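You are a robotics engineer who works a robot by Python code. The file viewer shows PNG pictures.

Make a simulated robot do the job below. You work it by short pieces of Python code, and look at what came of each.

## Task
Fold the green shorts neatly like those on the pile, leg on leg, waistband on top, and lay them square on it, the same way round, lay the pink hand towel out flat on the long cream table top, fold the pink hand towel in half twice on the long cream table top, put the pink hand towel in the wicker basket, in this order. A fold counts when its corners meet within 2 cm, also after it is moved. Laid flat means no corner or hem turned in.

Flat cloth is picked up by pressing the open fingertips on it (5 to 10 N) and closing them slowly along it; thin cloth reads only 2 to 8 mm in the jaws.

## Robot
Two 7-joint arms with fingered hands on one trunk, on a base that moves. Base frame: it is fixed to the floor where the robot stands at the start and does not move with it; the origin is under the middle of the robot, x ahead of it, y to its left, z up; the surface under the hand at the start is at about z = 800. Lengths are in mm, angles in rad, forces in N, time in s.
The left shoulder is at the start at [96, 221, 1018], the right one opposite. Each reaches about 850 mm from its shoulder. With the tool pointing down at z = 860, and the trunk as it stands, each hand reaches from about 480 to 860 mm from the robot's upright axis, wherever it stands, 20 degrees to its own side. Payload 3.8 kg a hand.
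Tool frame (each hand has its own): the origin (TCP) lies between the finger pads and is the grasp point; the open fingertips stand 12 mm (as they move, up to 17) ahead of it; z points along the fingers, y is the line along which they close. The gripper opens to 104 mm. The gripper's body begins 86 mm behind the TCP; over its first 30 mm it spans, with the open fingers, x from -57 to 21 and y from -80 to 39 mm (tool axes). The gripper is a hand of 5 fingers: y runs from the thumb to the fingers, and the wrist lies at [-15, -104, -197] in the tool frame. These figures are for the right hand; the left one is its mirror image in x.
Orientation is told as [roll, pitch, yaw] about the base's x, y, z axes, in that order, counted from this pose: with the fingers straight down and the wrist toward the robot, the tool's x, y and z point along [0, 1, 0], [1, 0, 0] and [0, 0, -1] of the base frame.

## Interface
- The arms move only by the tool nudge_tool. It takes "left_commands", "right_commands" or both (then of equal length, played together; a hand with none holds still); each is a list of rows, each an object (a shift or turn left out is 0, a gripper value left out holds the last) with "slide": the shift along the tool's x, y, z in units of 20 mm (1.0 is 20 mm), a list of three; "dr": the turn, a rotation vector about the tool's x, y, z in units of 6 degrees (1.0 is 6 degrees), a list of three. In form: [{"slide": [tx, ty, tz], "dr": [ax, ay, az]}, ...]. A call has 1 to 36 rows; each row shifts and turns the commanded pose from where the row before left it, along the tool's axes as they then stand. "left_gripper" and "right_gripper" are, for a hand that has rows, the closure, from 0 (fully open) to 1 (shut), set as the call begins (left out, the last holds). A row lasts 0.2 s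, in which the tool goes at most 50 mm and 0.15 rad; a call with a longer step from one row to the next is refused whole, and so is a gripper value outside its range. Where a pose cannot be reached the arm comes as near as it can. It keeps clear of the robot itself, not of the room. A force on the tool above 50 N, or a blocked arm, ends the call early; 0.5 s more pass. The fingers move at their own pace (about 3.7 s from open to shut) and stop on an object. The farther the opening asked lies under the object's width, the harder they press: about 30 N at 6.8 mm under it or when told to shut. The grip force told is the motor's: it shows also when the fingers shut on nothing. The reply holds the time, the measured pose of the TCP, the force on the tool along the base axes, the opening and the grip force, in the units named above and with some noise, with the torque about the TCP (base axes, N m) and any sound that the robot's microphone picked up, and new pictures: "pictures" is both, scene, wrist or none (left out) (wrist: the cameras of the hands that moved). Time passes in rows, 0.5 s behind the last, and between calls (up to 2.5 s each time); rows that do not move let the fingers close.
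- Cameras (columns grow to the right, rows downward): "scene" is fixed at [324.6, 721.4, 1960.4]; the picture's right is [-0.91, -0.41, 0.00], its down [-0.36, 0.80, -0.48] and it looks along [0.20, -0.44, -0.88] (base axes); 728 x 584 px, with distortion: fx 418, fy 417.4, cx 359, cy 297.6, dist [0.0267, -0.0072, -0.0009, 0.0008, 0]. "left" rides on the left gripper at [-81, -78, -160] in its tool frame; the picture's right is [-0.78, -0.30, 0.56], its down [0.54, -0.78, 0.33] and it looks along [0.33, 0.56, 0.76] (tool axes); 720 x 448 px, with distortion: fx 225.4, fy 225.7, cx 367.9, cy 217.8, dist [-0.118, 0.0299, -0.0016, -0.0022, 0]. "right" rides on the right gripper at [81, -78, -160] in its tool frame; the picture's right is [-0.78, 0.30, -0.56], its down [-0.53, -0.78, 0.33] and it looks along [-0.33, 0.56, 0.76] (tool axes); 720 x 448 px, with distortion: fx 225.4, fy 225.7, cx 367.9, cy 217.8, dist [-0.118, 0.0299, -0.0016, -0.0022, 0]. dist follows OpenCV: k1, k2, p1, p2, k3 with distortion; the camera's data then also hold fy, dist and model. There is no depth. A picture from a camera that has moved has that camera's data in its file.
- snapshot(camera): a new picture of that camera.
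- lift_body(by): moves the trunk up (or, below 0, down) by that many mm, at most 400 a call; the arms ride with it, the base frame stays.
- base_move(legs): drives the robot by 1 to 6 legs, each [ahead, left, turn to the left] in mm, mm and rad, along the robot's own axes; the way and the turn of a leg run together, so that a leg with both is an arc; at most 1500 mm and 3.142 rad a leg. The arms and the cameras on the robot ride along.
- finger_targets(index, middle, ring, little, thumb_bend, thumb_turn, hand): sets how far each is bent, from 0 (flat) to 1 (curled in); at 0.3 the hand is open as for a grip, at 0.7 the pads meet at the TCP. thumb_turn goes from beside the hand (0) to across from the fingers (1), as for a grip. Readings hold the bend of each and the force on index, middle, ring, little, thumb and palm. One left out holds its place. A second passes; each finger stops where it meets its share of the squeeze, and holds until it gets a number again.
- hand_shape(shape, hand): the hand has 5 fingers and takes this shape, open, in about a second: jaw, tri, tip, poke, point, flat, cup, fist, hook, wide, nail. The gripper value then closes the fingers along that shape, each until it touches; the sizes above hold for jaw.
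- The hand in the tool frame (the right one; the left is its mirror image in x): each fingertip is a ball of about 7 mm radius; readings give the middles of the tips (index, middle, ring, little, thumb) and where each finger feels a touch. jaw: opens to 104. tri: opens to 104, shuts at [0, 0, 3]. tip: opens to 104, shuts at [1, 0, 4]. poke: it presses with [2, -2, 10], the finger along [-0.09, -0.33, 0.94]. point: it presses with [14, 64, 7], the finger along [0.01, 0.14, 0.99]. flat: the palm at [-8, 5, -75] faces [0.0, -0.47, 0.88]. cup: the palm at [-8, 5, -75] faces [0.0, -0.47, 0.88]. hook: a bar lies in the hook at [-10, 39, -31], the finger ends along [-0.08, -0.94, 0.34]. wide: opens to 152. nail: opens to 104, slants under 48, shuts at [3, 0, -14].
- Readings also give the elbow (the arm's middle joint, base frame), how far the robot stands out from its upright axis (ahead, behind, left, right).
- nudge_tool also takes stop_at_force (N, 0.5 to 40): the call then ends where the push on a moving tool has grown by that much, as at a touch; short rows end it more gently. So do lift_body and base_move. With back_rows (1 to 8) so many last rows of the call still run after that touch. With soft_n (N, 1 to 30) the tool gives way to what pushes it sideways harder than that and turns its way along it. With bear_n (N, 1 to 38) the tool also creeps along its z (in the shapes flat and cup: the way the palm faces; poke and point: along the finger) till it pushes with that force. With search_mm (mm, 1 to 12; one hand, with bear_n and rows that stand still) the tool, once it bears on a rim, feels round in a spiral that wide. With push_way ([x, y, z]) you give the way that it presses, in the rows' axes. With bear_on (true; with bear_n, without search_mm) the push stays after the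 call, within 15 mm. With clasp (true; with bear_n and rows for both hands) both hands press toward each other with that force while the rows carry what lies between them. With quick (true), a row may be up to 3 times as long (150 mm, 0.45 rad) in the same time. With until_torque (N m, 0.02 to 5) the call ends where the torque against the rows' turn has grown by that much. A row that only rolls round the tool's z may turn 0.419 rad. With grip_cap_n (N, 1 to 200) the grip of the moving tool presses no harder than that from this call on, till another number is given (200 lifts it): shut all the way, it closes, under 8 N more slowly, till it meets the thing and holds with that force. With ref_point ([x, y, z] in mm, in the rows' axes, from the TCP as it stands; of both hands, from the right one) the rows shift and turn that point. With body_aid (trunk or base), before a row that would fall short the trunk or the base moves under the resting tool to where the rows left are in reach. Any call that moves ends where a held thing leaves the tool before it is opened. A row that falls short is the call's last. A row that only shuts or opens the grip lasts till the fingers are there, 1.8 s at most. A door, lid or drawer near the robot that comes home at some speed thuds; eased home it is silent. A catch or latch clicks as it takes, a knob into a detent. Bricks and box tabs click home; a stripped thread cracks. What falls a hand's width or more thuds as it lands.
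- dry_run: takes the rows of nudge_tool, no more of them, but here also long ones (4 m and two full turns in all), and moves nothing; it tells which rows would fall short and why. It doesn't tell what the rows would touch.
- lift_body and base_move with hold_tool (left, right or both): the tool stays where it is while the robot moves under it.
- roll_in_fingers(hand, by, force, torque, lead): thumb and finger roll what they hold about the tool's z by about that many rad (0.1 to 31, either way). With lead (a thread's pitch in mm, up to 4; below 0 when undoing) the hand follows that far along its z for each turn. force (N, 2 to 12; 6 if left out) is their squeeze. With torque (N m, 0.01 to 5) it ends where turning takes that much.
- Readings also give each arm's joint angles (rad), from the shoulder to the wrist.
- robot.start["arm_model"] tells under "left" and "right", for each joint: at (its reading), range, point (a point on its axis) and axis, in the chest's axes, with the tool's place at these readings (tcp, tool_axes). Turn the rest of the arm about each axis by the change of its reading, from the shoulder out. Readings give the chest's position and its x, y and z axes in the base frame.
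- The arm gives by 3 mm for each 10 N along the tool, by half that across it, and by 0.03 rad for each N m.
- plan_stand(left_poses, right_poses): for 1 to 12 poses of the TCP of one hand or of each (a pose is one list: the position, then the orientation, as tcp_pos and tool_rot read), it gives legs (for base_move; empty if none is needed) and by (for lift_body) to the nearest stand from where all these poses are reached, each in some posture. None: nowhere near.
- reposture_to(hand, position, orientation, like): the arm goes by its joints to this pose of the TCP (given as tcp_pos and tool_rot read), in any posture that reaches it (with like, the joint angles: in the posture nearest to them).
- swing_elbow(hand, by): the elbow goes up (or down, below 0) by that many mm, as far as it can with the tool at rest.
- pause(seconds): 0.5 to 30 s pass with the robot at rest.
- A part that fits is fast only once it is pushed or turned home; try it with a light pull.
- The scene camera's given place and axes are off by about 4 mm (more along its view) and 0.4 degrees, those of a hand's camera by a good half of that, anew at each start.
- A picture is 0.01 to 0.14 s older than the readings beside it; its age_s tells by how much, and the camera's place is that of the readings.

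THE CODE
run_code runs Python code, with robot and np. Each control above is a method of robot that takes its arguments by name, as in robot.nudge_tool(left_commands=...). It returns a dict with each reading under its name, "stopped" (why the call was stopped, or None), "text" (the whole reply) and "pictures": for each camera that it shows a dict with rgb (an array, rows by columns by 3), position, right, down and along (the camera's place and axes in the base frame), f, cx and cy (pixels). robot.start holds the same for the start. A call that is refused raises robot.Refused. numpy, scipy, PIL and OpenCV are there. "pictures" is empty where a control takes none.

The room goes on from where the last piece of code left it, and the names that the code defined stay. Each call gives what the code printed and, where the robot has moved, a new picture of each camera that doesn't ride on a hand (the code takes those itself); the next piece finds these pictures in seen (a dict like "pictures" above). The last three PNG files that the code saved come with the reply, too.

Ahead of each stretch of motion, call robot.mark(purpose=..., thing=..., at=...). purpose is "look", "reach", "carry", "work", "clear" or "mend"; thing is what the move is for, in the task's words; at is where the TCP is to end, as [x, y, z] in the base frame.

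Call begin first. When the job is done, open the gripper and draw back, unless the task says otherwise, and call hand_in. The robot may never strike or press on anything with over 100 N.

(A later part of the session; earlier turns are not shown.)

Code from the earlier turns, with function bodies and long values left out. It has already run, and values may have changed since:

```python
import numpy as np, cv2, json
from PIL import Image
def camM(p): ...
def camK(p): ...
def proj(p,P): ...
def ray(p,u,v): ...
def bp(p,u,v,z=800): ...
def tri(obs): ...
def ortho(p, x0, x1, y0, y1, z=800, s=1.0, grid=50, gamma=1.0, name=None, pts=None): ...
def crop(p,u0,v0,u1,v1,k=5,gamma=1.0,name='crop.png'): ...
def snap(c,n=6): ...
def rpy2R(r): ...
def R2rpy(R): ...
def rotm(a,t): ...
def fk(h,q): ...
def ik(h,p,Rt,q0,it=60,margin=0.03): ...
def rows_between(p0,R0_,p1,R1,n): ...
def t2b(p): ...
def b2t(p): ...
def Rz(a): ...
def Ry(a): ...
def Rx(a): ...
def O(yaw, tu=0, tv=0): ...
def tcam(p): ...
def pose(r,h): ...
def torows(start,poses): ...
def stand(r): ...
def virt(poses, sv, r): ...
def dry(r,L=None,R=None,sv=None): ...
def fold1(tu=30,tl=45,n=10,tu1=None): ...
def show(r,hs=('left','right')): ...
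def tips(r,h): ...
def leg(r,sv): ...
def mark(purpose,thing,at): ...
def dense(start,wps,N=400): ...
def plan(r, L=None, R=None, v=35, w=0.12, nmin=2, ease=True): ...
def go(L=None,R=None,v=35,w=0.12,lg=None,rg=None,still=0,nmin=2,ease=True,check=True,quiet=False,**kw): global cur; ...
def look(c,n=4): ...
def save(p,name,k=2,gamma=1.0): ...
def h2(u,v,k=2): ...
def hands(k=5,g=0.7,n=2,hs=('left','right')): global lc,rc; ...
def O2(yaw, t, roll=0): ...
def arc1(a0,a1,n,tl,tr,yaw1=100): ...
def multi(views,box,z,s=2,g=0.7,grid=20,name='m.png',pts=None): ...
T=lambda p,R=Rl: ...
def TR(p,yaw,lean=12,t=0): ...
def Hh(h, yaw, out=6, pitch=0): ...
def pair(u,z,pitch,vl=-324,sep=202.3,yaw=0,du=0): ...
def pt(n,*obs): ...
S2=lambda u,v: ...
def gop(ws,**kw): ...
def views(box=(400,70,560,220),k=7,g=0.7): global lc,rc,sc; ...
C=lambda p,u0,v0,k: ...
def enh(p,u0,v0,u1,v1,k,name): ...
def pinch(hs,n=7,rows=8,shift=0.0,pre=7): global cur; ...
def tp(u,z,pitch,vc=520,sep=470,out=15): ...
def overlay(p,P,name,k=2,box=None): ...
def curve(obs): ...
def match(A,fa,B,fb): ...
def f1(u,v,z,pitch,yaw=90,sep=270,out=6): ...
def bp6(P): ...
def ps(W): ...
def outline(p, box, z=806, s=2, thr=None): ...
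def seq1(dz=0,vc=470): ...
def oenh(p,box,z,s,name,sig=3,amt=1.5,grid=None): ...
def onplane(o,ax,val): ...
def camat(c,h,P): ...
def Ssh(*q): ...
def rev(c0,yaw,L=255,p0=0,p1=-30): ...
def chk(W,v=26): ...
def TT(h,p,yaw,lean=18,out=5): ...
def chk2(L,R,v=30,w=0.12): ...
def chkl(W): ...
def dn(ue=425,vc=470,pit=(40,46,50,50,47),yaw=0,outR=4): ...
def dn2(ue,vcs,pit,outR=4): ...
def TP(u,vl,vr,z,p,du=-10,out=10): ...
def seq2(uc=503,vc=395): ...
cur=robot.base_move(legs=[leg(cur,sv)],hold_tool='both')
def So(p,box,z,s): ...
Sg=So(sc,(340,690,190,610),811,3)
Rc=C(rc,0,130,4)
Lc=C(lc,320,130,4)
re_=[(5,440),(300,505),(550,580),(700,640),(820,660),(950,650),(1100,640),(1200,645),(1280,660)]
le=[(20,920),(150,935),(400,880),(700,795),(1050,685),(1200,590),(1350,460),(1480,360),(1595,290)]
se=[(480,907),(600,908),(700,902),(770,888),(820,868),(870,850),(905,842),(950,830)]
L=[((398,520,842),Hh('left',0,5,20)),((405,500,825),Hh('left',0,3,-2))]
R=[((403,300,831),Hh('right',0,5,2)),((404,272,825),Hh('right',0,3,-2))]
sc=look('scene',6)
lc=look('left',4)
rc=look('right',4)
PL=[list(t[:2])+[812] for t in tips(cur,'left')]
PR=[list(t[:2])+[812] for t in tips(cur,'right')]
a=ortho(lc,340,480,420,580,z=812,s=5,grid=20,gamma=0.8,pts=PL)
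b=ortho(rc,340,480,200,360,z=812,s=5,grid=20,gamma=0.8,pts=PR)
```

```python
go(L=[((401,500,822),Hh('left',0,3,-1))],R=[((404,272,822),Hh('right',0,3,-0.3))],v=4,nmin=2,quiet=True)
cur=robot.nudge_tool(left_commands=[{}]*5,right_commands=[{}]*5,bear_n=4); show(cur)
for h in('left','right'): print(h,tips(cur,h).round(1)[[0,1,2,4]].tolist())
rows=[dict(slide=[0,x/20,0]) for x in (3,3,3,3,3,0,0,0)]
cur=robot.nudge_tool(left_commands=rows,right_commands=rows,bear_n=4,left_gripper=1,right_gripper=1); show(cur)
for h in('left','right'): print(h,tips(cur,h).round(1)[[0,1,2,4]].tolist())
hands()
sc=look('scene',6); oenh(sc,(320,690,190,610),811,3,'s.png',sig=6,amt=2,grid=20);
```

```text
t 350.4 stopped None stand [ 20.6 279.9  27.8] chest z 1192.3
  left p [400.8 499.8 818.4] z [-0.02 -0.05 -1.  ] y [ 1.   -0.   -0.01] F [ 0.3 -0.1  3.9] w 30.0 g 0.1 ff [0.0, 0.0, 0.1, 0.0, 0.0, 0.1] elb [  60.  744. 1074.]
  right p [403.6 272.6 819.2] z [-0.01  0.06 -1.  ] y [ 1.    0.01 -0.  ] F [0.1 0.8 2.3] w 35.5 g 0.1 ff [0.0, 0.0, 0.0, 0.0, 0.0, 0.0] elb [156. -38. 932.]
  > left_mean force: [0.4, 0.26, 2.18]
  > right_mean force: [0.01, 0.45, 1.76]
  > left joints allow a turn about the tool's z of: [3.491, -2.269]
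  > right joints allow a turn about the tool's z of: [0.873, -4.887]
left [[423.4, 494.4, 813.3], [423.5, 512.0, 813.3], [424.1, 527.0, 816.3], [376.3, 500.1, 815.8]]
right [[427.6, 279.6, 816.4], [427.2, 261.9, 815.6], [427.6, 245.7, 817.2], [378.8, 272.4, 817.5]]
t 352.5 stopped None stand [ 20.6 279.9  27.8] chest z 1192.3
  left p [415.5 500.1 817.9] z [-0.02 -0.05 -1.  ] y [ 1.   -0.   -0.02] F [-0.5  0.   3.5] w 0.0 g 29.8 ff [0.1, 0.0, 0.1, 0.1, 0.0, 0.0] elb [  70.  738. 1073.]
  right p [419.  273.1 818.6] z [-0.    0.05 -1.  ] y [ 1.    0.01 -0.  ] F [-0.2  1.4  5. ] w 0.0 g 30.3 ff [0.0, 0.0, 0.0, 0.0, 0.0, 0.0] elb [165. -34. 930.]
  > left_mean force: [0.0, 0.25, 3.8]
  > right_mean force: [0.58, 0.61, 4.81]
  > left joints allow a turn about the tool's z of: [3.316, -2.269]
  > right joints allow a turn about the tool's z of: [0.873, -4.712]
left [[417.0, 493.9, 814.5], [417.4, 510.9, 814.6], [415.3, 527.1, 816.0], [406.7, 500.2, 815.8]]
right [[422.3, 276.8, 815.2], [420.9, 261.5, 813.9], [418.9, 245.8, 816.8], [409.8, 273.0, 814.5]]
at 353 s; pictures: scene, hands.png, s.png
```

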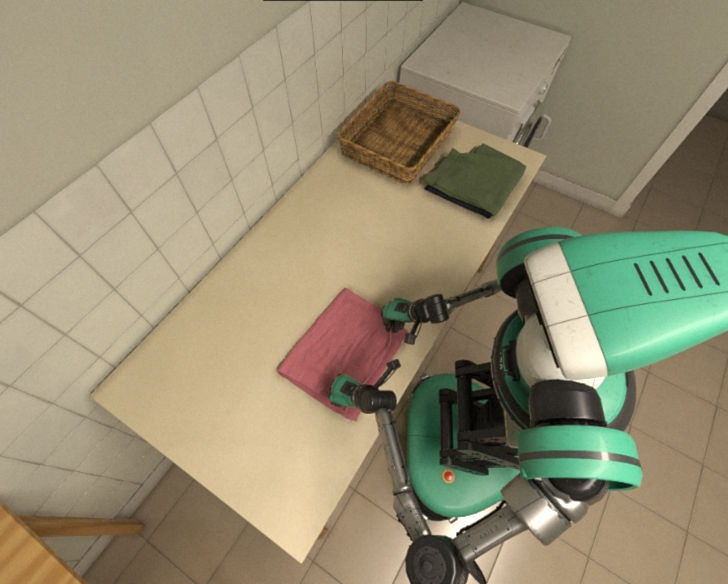

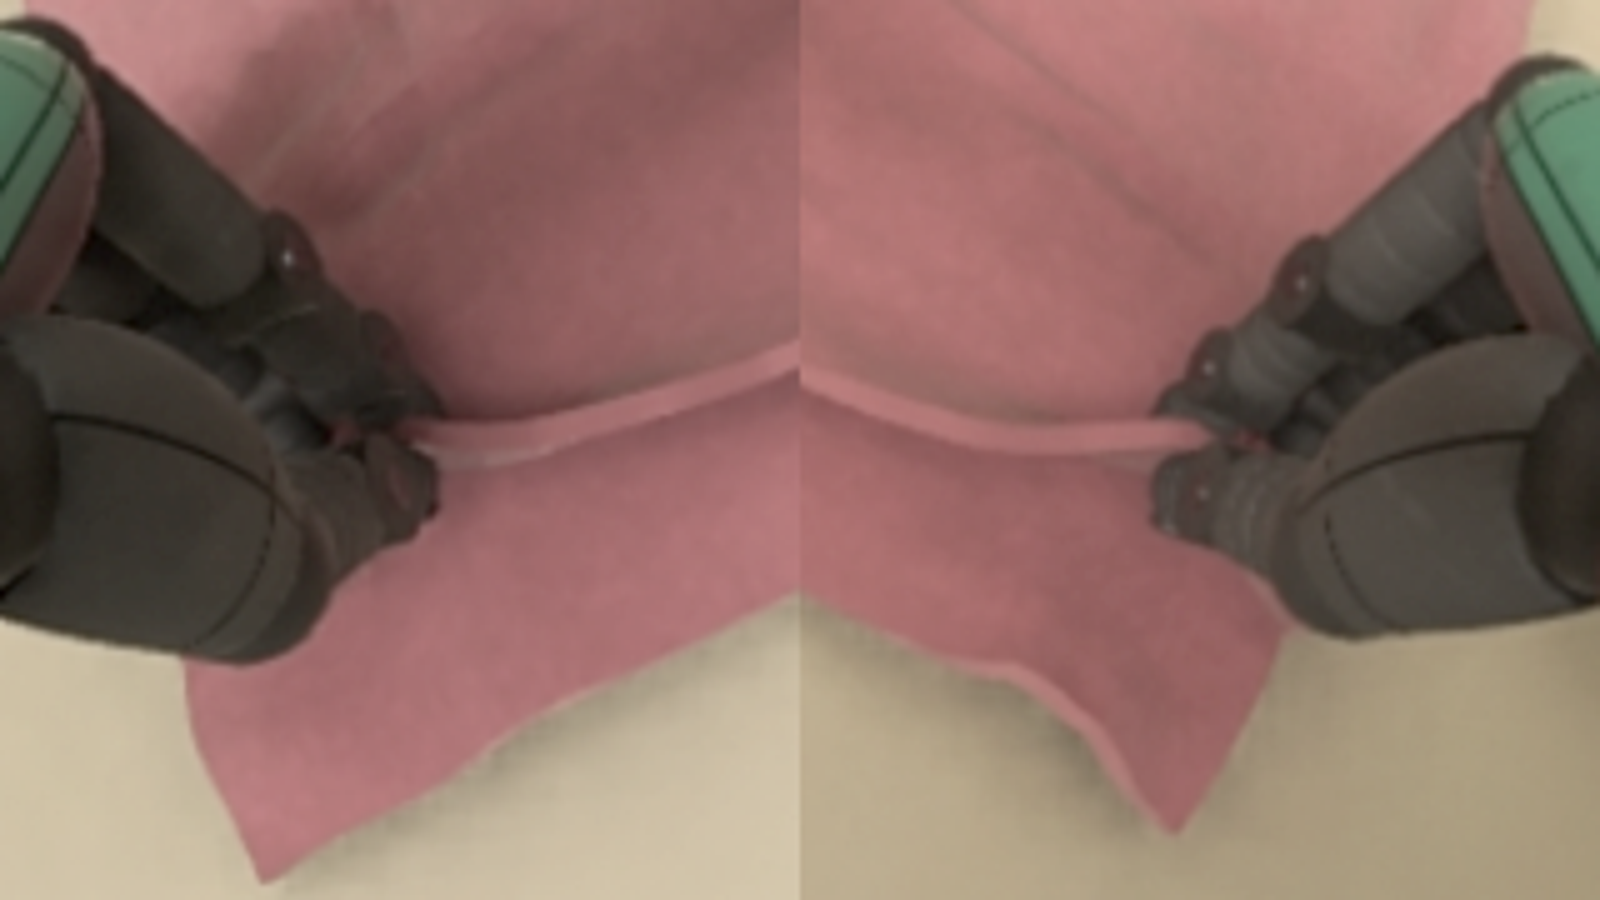

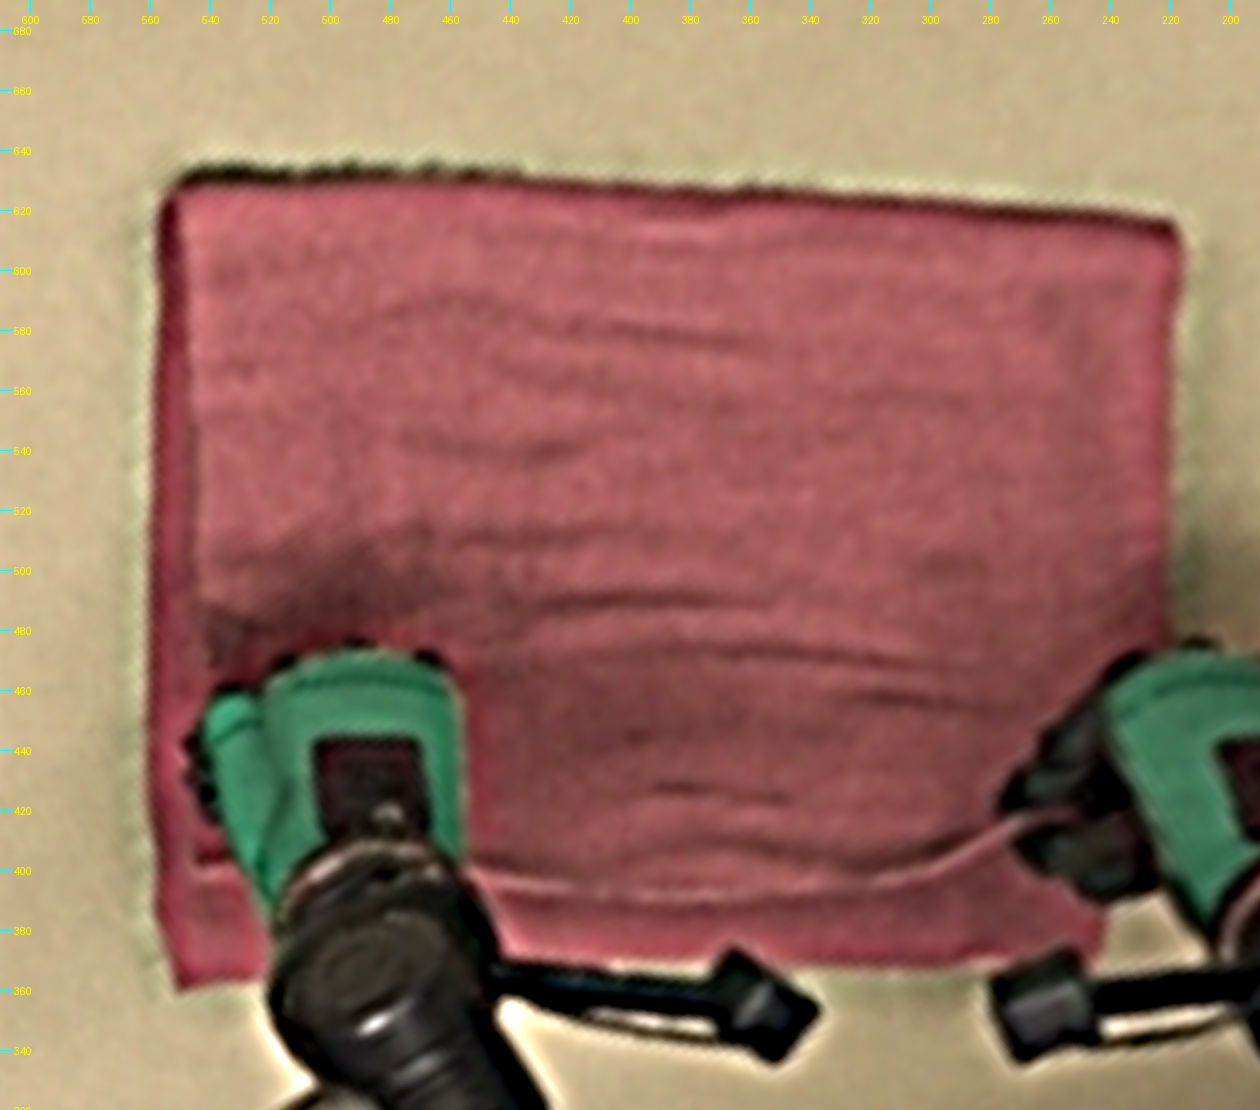

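```python
L=[((412,505,862),Hh('left',0,3,16)),((390,513,856),Hh('left',0,3,32)),((371,514,832),Hh('left',0,3,42))]
R=[((415,278,862),Hh('right',0,3,16)),((393,286,856),Hh('right',0,3,32)),((374,287,832),Hh('right',0,3,42))]
print(chk2(L,R,10,0.09))
mark('work','pink hand towel',(374,287,832))
go(L=L,R=R,v=10,w=0.09,still=1)
sc=look('scene',10); lc=look('left',4); rc=look('right',4)
oenh(sc,(320,690,190,610),811,3,'s.png',sig=6,amt=2,grid=20)
crop(lc,320,130,720,400,4,0.8,'l.png'); crop(rc,20,130,420,400,4,0.8,'r.png')
```

```text
14 right hand would fall short: row 6 (row 6: joint 4 at its end (1 is at the shoulder); short by 9.0 mm and 0.07 rad; another posture of the arm reaches the last pose; with
Traceback (most recent call last):
  File "code128", line 5, in <module>
    go(L=L,R=R,v=10,w=0.09,still=1)
    ~~^^^^^^^^^^^^^^^^^^^^^^^^^^^^^
  File "code8", line 49, in go
    if 'fall short' in t: raise Exception(t)
                          ^^^^^^^^^^^^^^^^^^
Exception: right hand would fall short: row 6 (row 6: joint 4 at its end (1 is at the shoulder); short by 9.0 mm and 0.07 rad; another posture of the arm reaches the last pose; with body_aid the robot looks for a place from which the rows are in reach)
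left fingertips at the last pose, as now bent (base frame): [[445.0, 448.0, 829.0], [445.0, 467.0, 828.0], [446.0, 482.0, 829.0], [441.0, 498.0, 838.0], [438.0, 454.0, 824.0]]
right fingertips at the last pose, as now bent (base frame): [[418.0, 235.0, 830.0], [412.0, 216.0, 829.0], [407.0, 203.0, 829.0], [398.0, 187.0, 838.0], [409.0, 231.0, 824.0]]
at 353 s; pictures: scene
```

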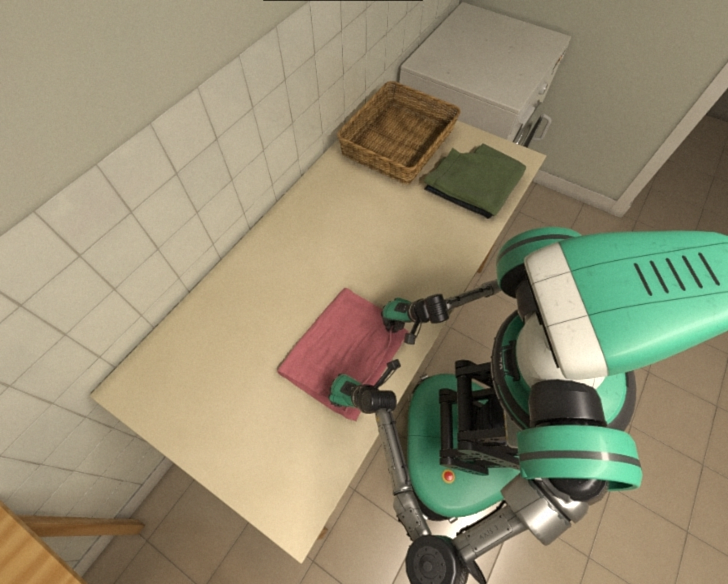

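```python
show(cur) if True else None
```

```text
t 352.5 stopped None stand [ 20.6 279.9  27.8] chest z 1192.3
  left p [415.5 500.1 817.9] z [-0.02 -0.05 -1.  ] y [ 1.   -0.   -0.02] F [-0.5  0.   3.5] w 0.0 g 29.8 ff [0.1, 0.0, 0.1, 0.1, 0.0, 0.0] elb [  70.  738. 1073.]
  right p [419.  273.1 818.6] z [-0.    0.05 -1.  ] y [ 1.    0.01 -0.  ] F [-0.2  1.4  5. ] w 0.0 g 30.3 ff [0.0, 0.0, 0.0, 0.0, 0.0, 0.0] elb [165. -34. 930.]
  > left_mean force: [0.0, 0.25, 3.8]
  > right_mean force: [0.58, 0.61, 4.81]
  > left joints allow a turn about the tool's z of: [3.316, -2.269]
  > right joints allow a turn about the tool's z of: [0.873, -4.712]
at 353 s; pictures: none, as the robot has not moved
```

```python
def P(h,u,v,z,p,yaw=0,out=3): return (np.array([u,v,z],float),Hh(h,yaw,out,p))
for zl,p1,p2,p3 in [(850,24,36,44),(846,26,38,45),(856,28,40,46),(842,20,34,42)]:
    L=[P('left',413,505,zl,p1),P('left',391,513,zl-2,p2),P('left',371,514,832,p3)]
    R=[P('right',416,278,zl,p1),P('right',394,286,zl-2,p2),P('right',374,287,832,p3)]
    print(zl,p1,chk2(L,R,10,0.09))
s=look('scene',6)
_=oenh(s,(300,700,160,640),812,2,'a.png',sig=6,amt=2,grid=20)
l=look('left',3); r=look('right',3)
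Image.fromarray(np.vstack([l['rgb'],r['rgb']]).astype(np.uint8)).save('b.png')
print(cur['right_joint angles'] if 'right_joint angles' in cur else [k for k in cur.keys()])
```

```text
850 24 13 every row is in reach
846 26 13 every row is in reach
856 28 14 every row is in reach
842 20 12 every row is in reach
[-0.234, 0.473, -0.346, 2.429, -0.218, -1.552, 1.025]
at 353 s; pictures: scene, a.png, b.png
```

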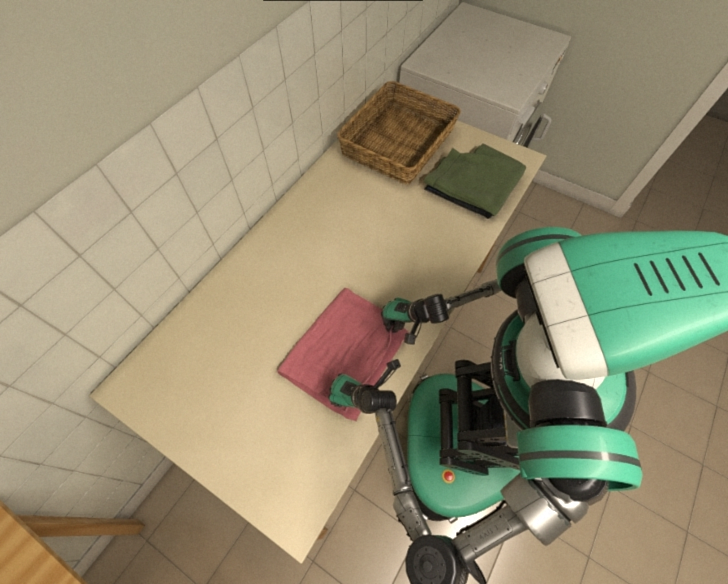

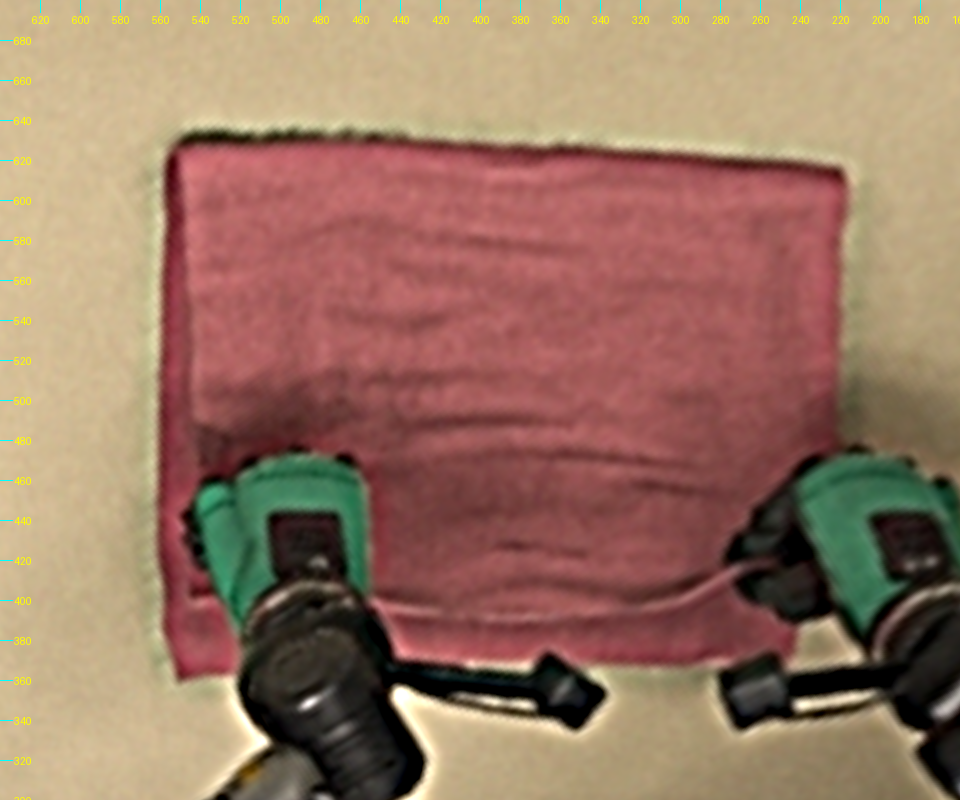

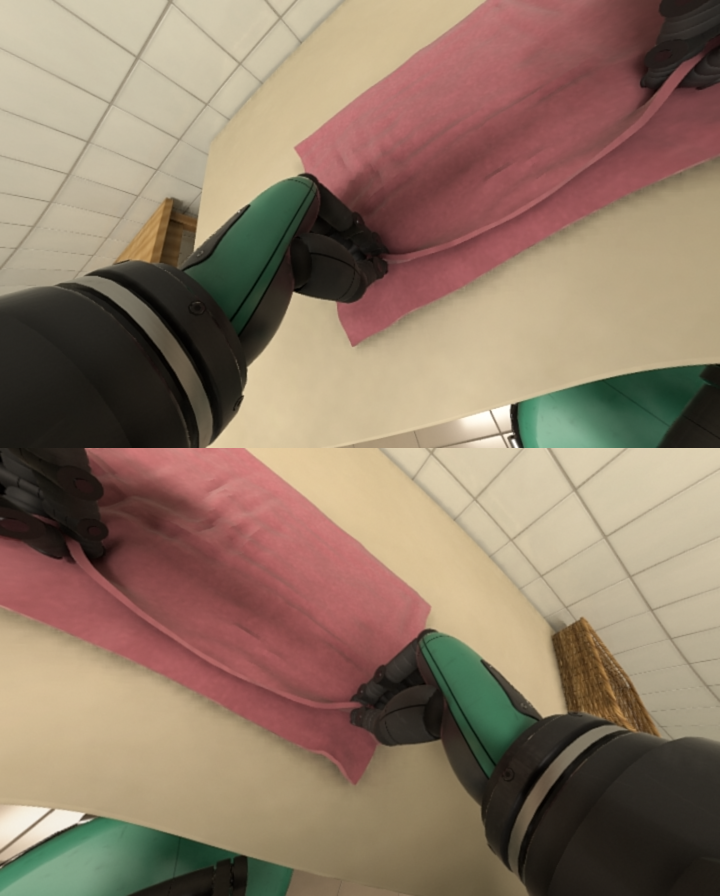

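```python
zl,p1,p2,p3=856,28,40,46
L=[P('left',413,505,zl,p1),P('left',393,513,zl-3,p2),P('left',376,514,834,p3)]
R=[P('right',416,278,zl,p1),P('right',396,286,zl-3,p2),P('right',379,287,834,p3)]
mark('work','pink hand towel',(376,514,834))
go(L=L,R=R,v=10,w=0.09)
s=look('scene',6)
_=oenh(s,(300,700,160,640),812,2,'a.png',sig=6,amt=2,grid=20)
l=look('left',3); r=look('right',3)
Image.fromarray(np.vstack([l['rgb'],r['rgb']]).astype(np.uint8)).save('b.png')
```

```text
t 355.8 stopped None stand [ 20.7 279.9  27.8] chest z 1192.2
  left p [376.2 514.  831.8] z [ 0.72 -0.03 -0.69] y [0.69 0.04 0.72] F [-0.   0.1 -0.5] w 0.0 g 30.0 ff [0.1, 0.0, 0.1, 0.0, 0.0, 0.0] elb [ -71.  730. 1015.]
  right p [379.  287.3 832.7] z [ 0.72  0.04 -0.7 ] y [ 0.7  -0.04  0.72] F [0.1 0.  0.3] w 0.0 g 30.2 ff [0.0, 0.0, 0.0, 0.0, 0.0, 0.1] elb [124. -54. 944.]
  > left joints allow a turn about the tool's z of: [1.92, -2.967]
  > right joints allow a turn about the tool's z of: [0.524, -1.222]
at 356 s; pictures: scene, a.png, b.png
```

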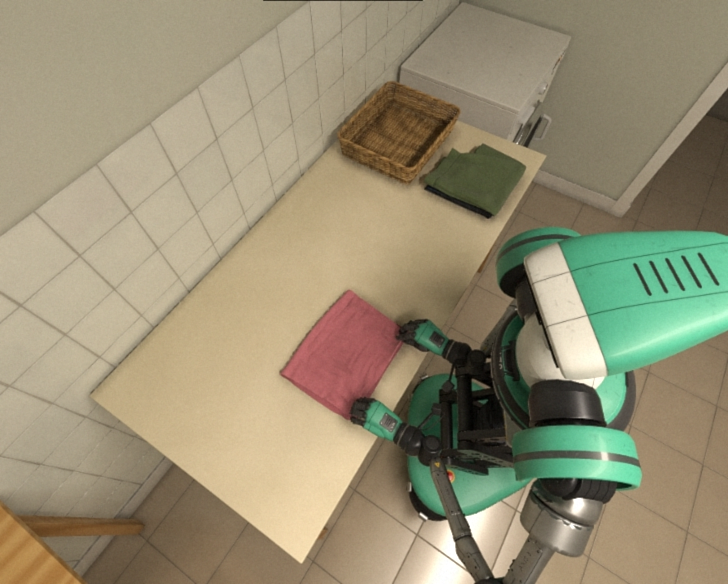

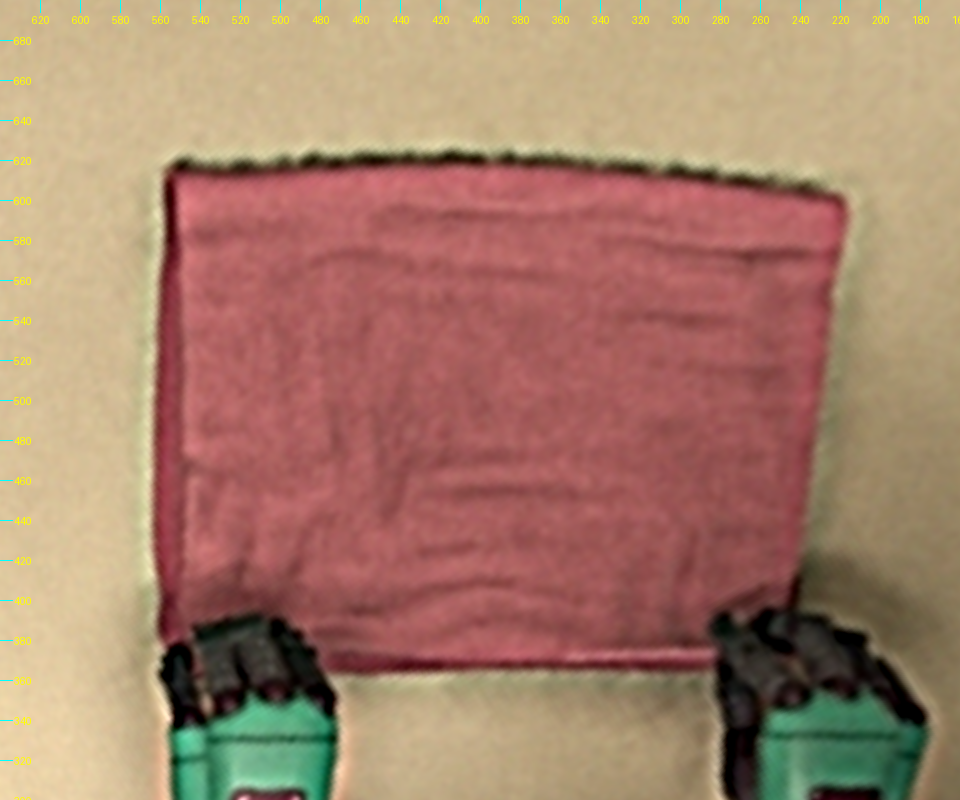

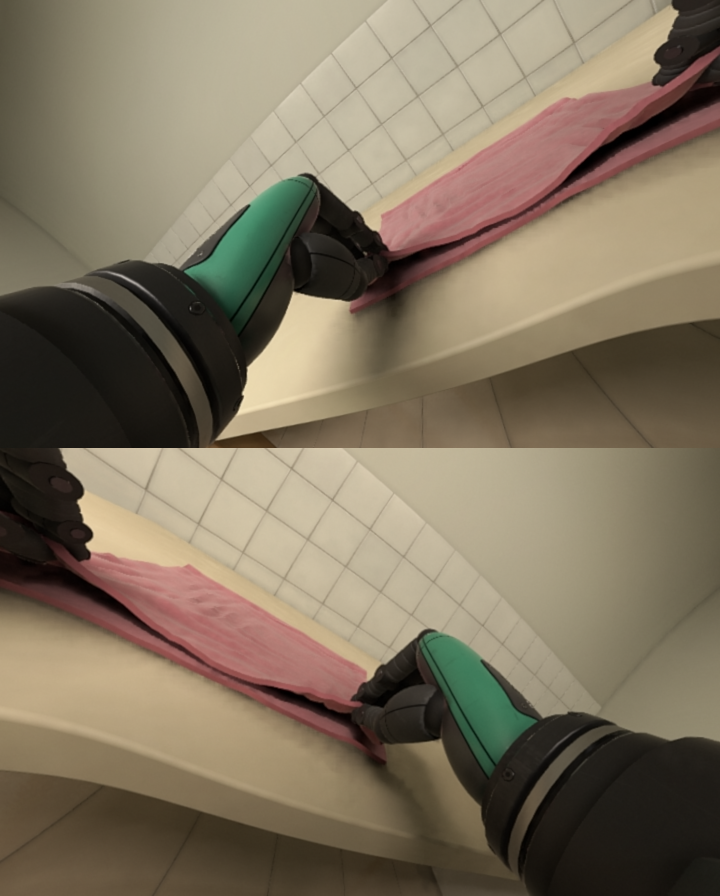

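```python
l=look('left',8); r=look('right',8); s=look('scene',10)
crop(l,320,200,720,340,3,0.7,'a.png')
crop(r,0,90,420,330,3,0.7,'b.png')
crop(s,270,280,440,440,6,0.7,'c.png')
```

```text
at 356 s; pictures: a.png, b.png, c.png
```

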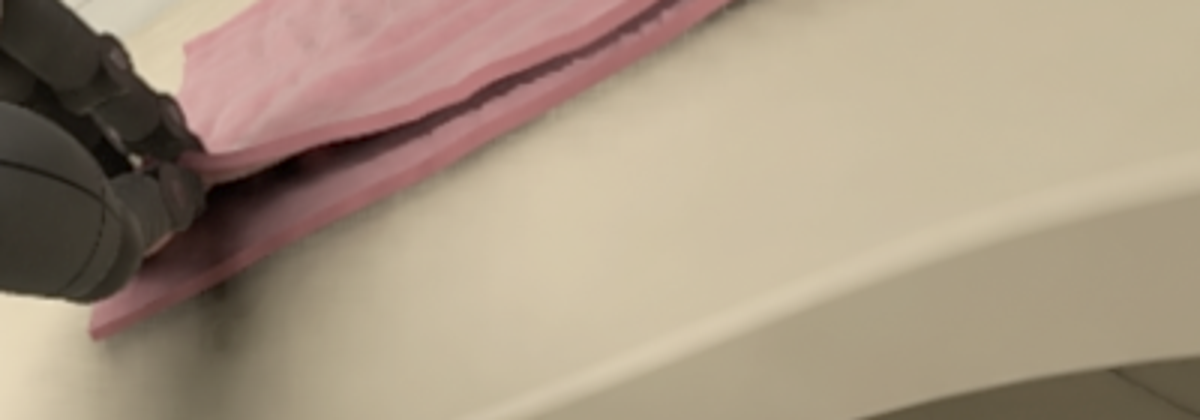

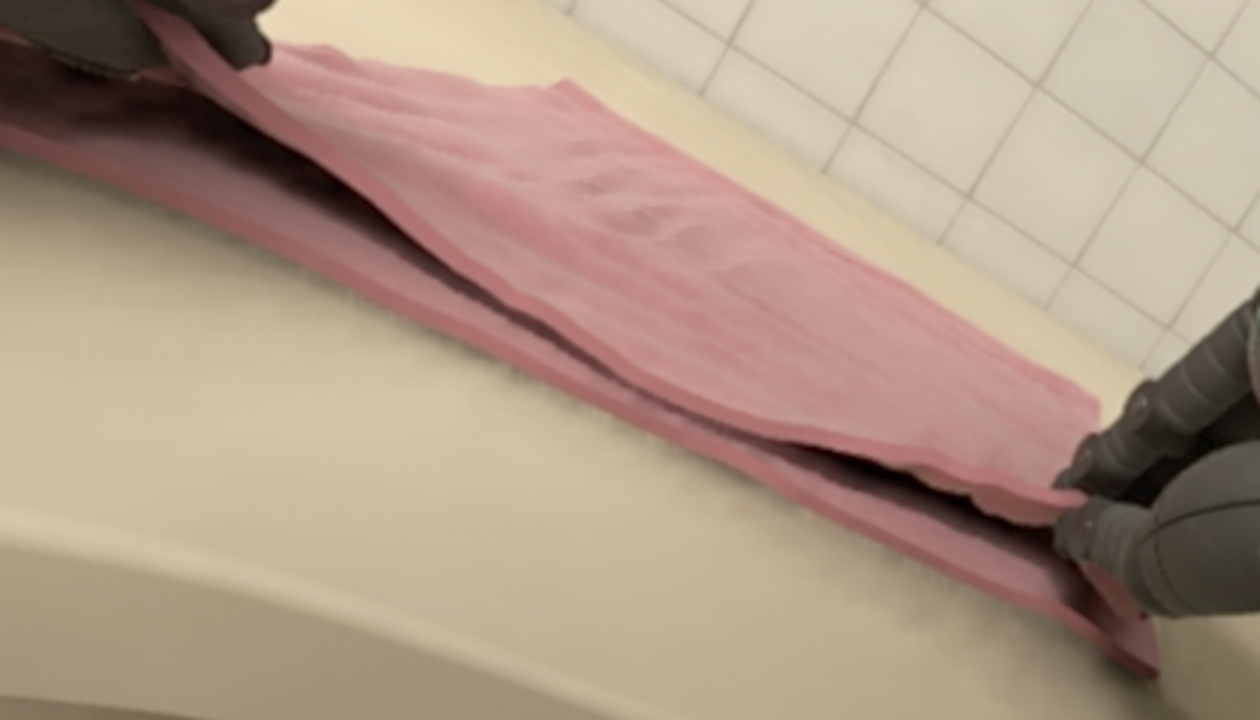

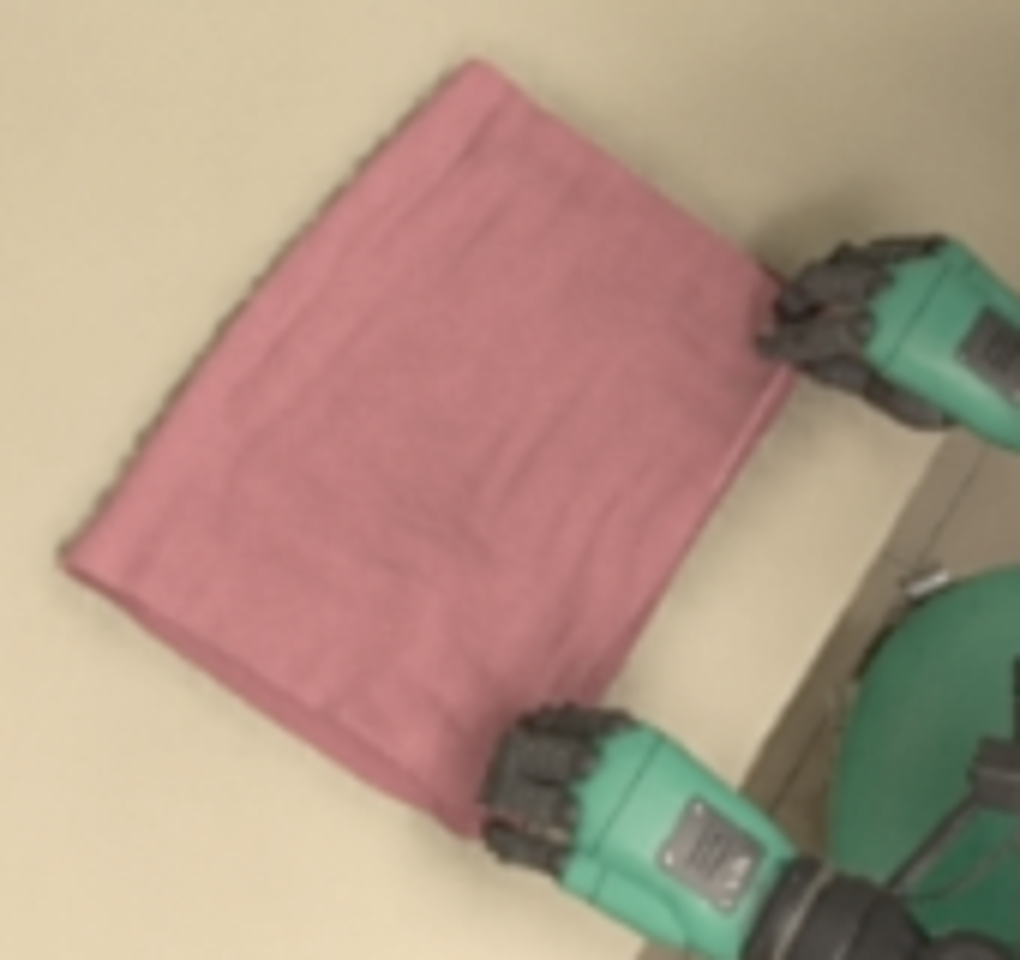

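```python
cl=C(l,320,200,3); cr=C(r,0,90,3)
for z in (801,803,805):
    print(z,'L corner',onplane(cl(96,338),2,z),'hem',onplane(cl(230,277),2,z),onplane(cl(500,140),2,z),onplane(cl(730,5),2,z))
    print(z,'R corner',onplane(cr(1155,676),2,z),'hem',onplane(cr(1050,618),2,z),onplane(cr(700,462),2,z),onplane(cr(300,274),2,z),onplane(cr(0,148),2,z))
print('upper hem mid from R', [onplane(cr(620,384),2,z) for z in (808,812,816)])
print('upper hem mid from L', [onplane(cl(660,3),2,z) for z in (808,812,816)])
print(tips(cur,'left').round(1)); print(tips(cur,'right').round(1))
```

```text
801 L corner [360.5 554.2 801. ] hem [361.5 508.  801. ] [365.1 430.3 801. ] [371.7 369.  801. ]
801 R corner [361.9 246.7 801. ] hem [368.7 282.7 801. ] [365.7 382.7 801. ] [362.7 468.  801. ] [364.4 506.3 801. ]
803 L corner [357.  551.6 803. ] hem [357.9 506.4 803. ] [361.5 430.5 803. ] [368.  370.6 803. ]
803 R corner [358.5 249.2 803. ] hem [365.2 284.4 803. ] [362.3 382.3 803. ] [359.4 465.7 803. ] [361.  503.2 803. ]
805 L corner [353.5 549.  805. ] hem [354.4 504.9 805. ] [358.  430.6 805. ] [364.2 372.1 805. ]
805 R corner [355.2 251.8 805. ] hem [361.7 286.2 805. ] [358.9 381.9 805. ] [356.  463.5 805. ] [357.6 500.1 805. ]
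upper hem mid from R [array([369. , 406.8, 808. ]), array([361.4, 404.8, 812. ]), array([353.8, 402.8, 816. ])]
upper hem mid from L [array([375.8, 381.3, 808. ]), array([367.4, 384.1, 812. ]), array([359.1, 386.9, 816. ])]
[[380.2 506.3 831.3]
 [378.3 526.1 827.6]
 [376.3 540.9 830. ]
 [368.6 556.5 838.6]
 [374.4 511.  827. ]]
[[385.  294.3 832.5]
 [383.3 275.5 830.5]
 [378.3 260.7 830.9]
 [371.4 244.2 839.8]
 [378.5 289.3 827.4]]
at 356 s; pictures: none, as the robot has not moved
```

```python
L=[P('left',369,514,833,46)]; R=[P('right',372,287,833,46)]
print(chk2(L,R,5))
print(chk2(L+[P('left',325,514,842,46)],R+[P('right',332,287,842,46)],14))
mark('work','pink hand towel',(369,514,833))
go(L=L,R=R,v=5,quiet=True)
mark('clear','pink hand towel',(325,514,842))
cur=robot.nudge_tool(left_commands=[{}]*4,right_commands=[{}]*4,left_gripper=0.7,right_gripper=0.7)
go(L=[P('left',325,514,842,46)],R=[P('right',332,287,842,46)],v=14)
l=look('left',6); r=look('right',6); s=look('scene',10)
_=oenh(s,(300,700,160,640),812,2,'a.png',sig=6,amt=2,grid=20)
Image.fromarray(np.vstack([l['rgb'],r['rgb']]).astype(np.uint8)).save('b.png')
```

```text
4 every row is in reach
6 every row is in reach
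t 360.9 stopped None stand [ 20.7 279.9  27.8] chest z 1192.9
  left p [324.1 514.5 842.5] z [ 0.72 -0.03 -0.69] y [0.69 0.04 0.72] F [-0.4  0.1 -0.6] w 30.4 g 0.0 ff [0.0, 0.0, 0.0, 0.0, 0.1, 0.1] elb [-106.  741. 1039.]
  right p [331.2 286.5 842. ] z [ 0.72  0.03 -0.69] y [ 0.69 -0.03  0.72] F [-0.3  0.5  0.2] w 31.2 g 0.1 ff [0.0, 0.0, 0.0, 0.0, 0.0, 0.0] elb [130. -58. 946.]
  > left joints allow a turn about the tool's z of: [1.745, -3.142]
  > right joints allow a turn about the tool's z of: [0.0, -1.047]
at 361 s; pictures: scene, a.png, b.png
```

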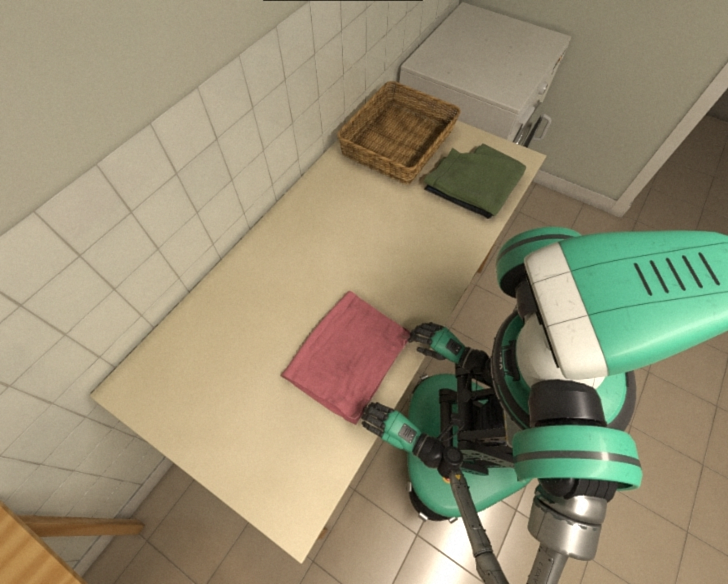

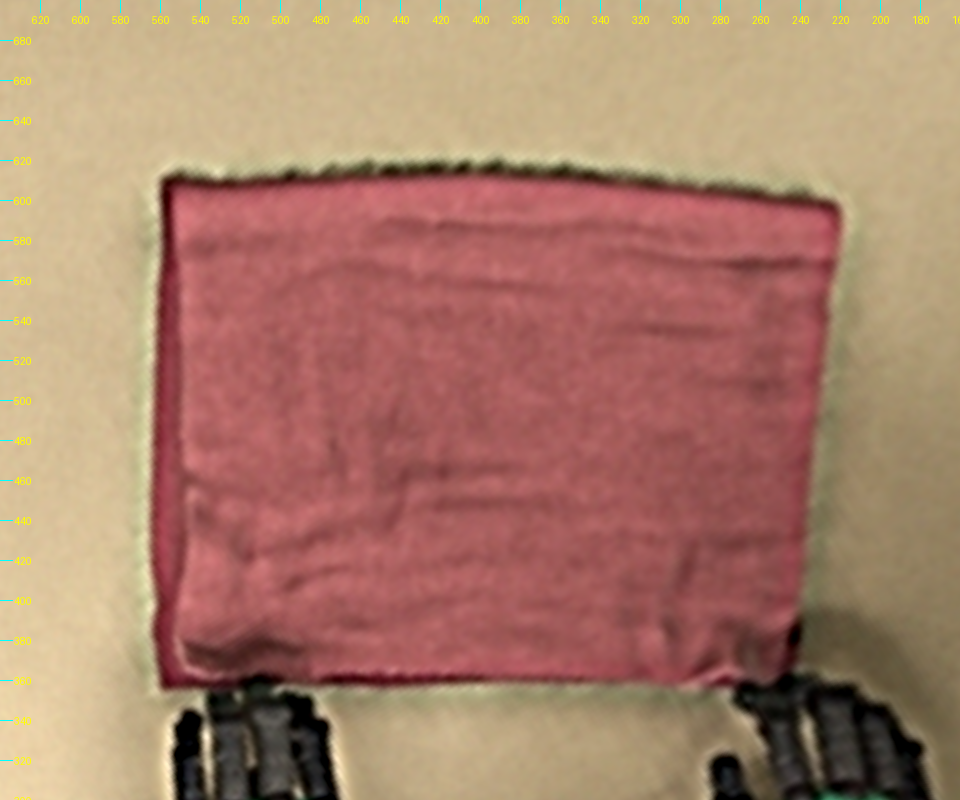

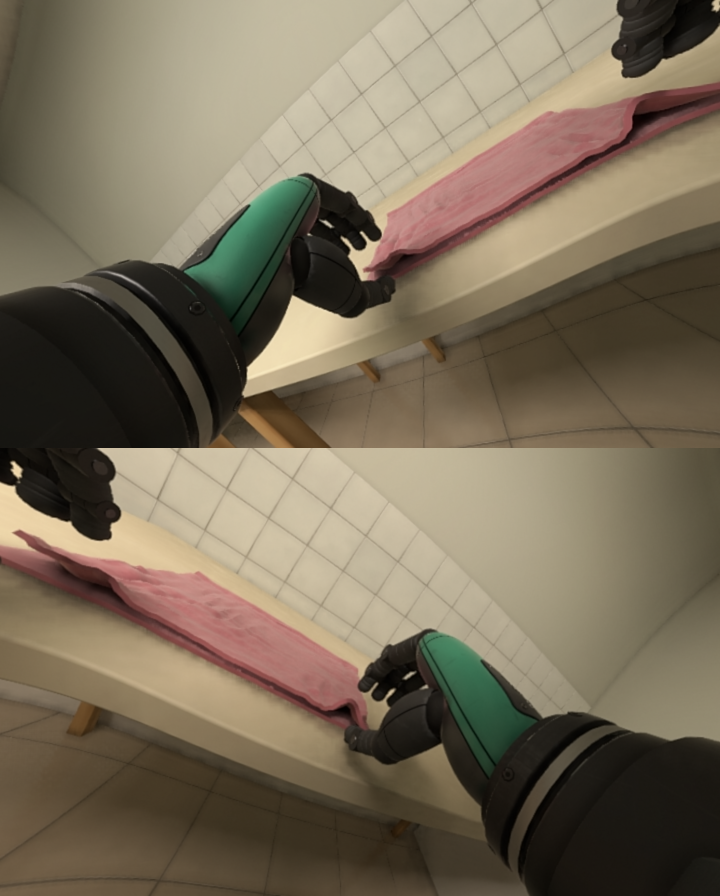

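```python
l=look('left',10); r=look('right',10); s=look('scene',12)
crop(l,340,60,720,310,3,0.7,'a.png')
crop(r,0,60,400,310,3,0.7,'b.png')
crop(s,270,280,440,440,6,0.7,'c.png')
```

```text
at 361 s; pictures: a.png, b.png, c.png
```

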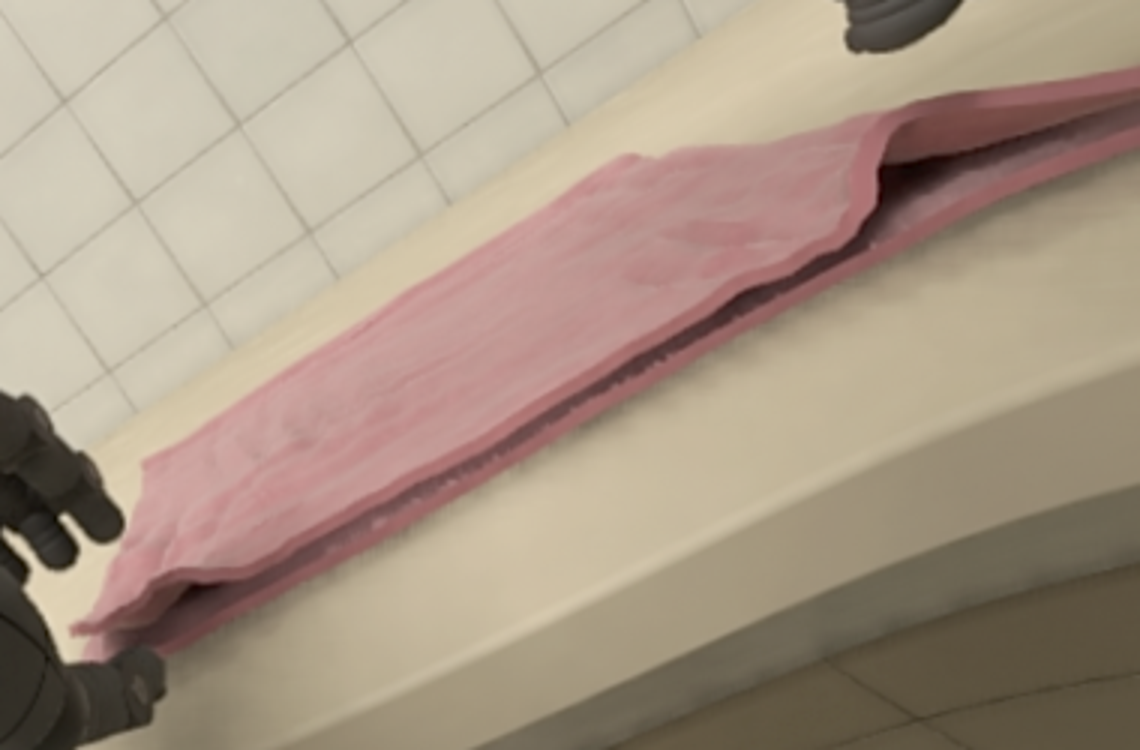

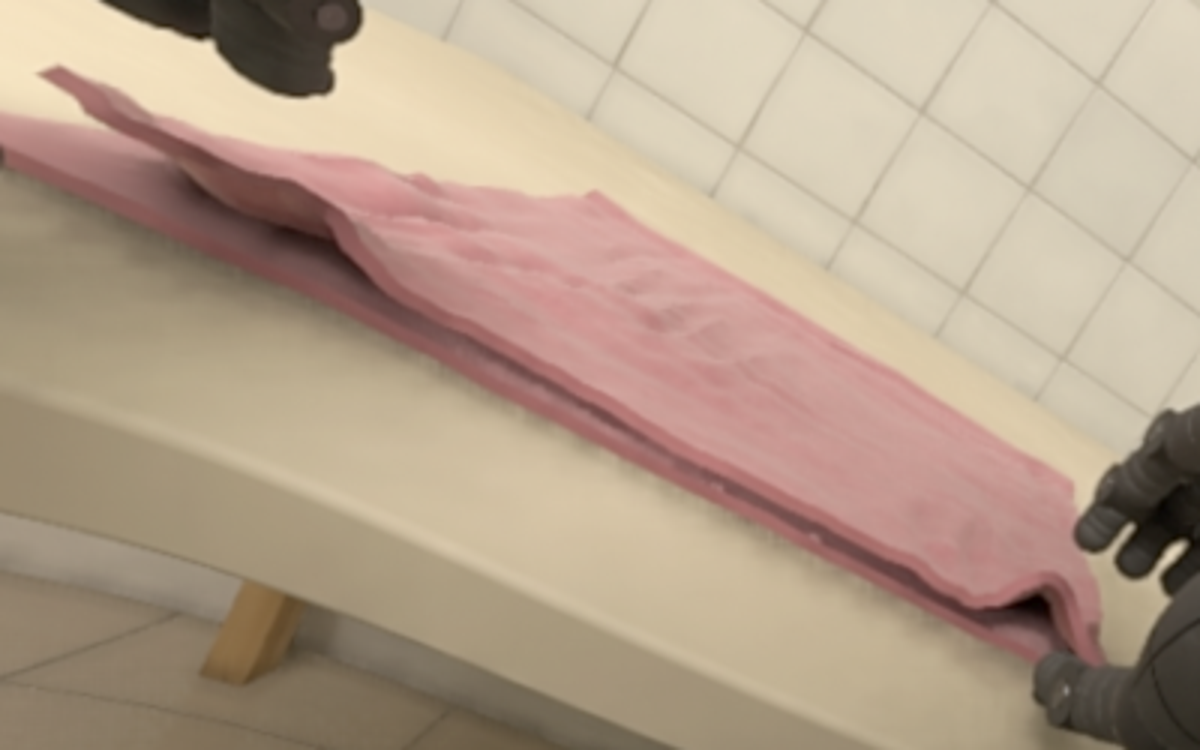

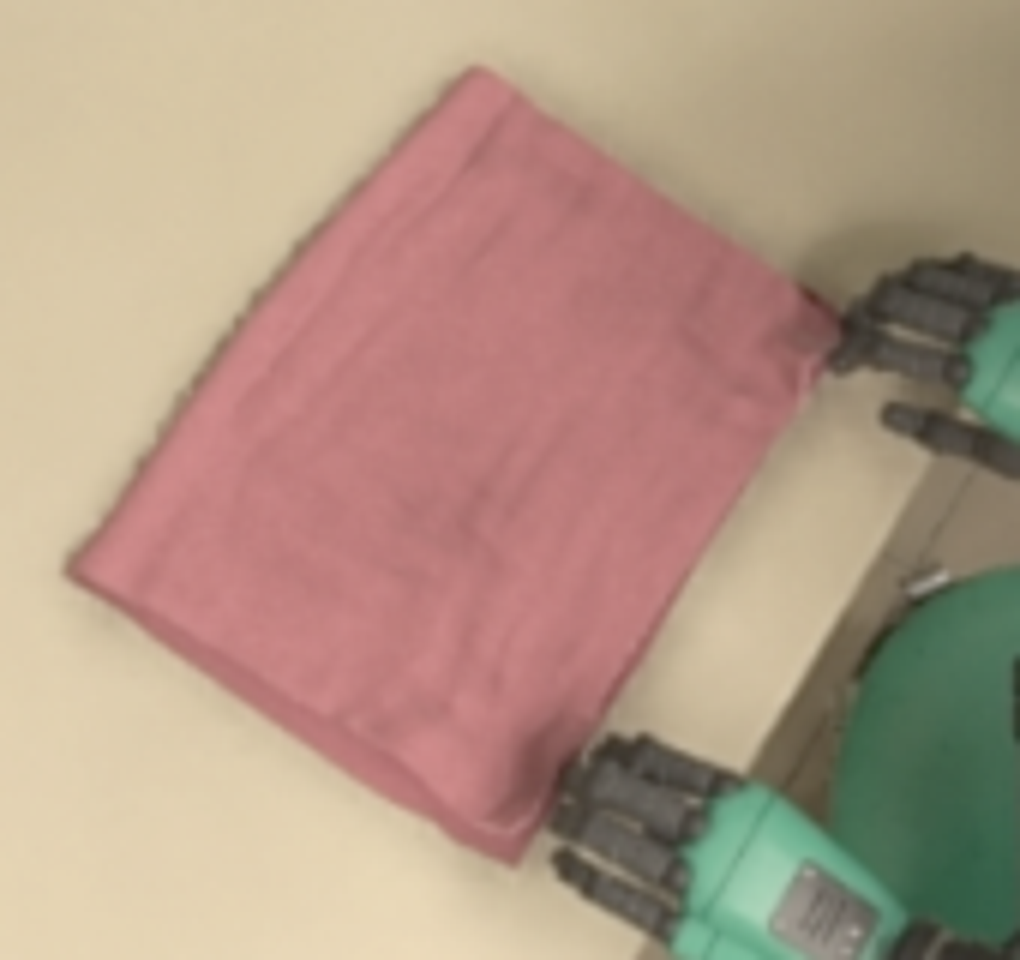

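```python
cl=C(l,340,60,3); cr=C(r,0,60,3); cs=C(s,270,280,6)
pt('UL corner',cl(72,630),cr(48,71))
pt('UL corner+scene',cl(72,630),cr(48,71),cs(478,828))
print('LL scene',onplane(cs(514,866),2,803), 'UL scene z', [onplane(cs(478,828),2,z) for z in (812,820,830)])
pt('R hump',cl(893,118),cr(1047,578))
pt('L hump',cl(175,570),cr(325,203))
print('far L',onplane(cs(68,572),2,808),'far R',onplane(cs(478,65),2,810),'near R',onplane(cs(845,328),2,806))
print('R near corner from r cam',[onplane(cr(1105,665),2,z) for z in (803,808,812)])
```

```text
UL corner [363.3 549.5 821.7] [0.3 0.3]
UL corner+scene [376.1 556.6 817.6] [1.1 3.3 3.3]
LL scene [357.7 557.2 803. ] UL scene z [array([379.3, 553.3, 812. ]), array([378.2, 554.8, 820. ]), array([376.8, 556.6, 830. ])]
R hump [330.  302.3 843.8] [2.6 2.6]
L hump [356.2 502.2 826. ] [0. 0.]
far L [610.1 556.4 808. ] far R [596.6 219.3 810. ] near R [359.6 246.5 806. ]
R near corner from r cam [array([380.8, 242.8, 803. ]), array([369.5, 249. , 808. ]), array([360.5, 254. , 812. ])]
at 361 s; pictures: none, as the robot has not moved
```

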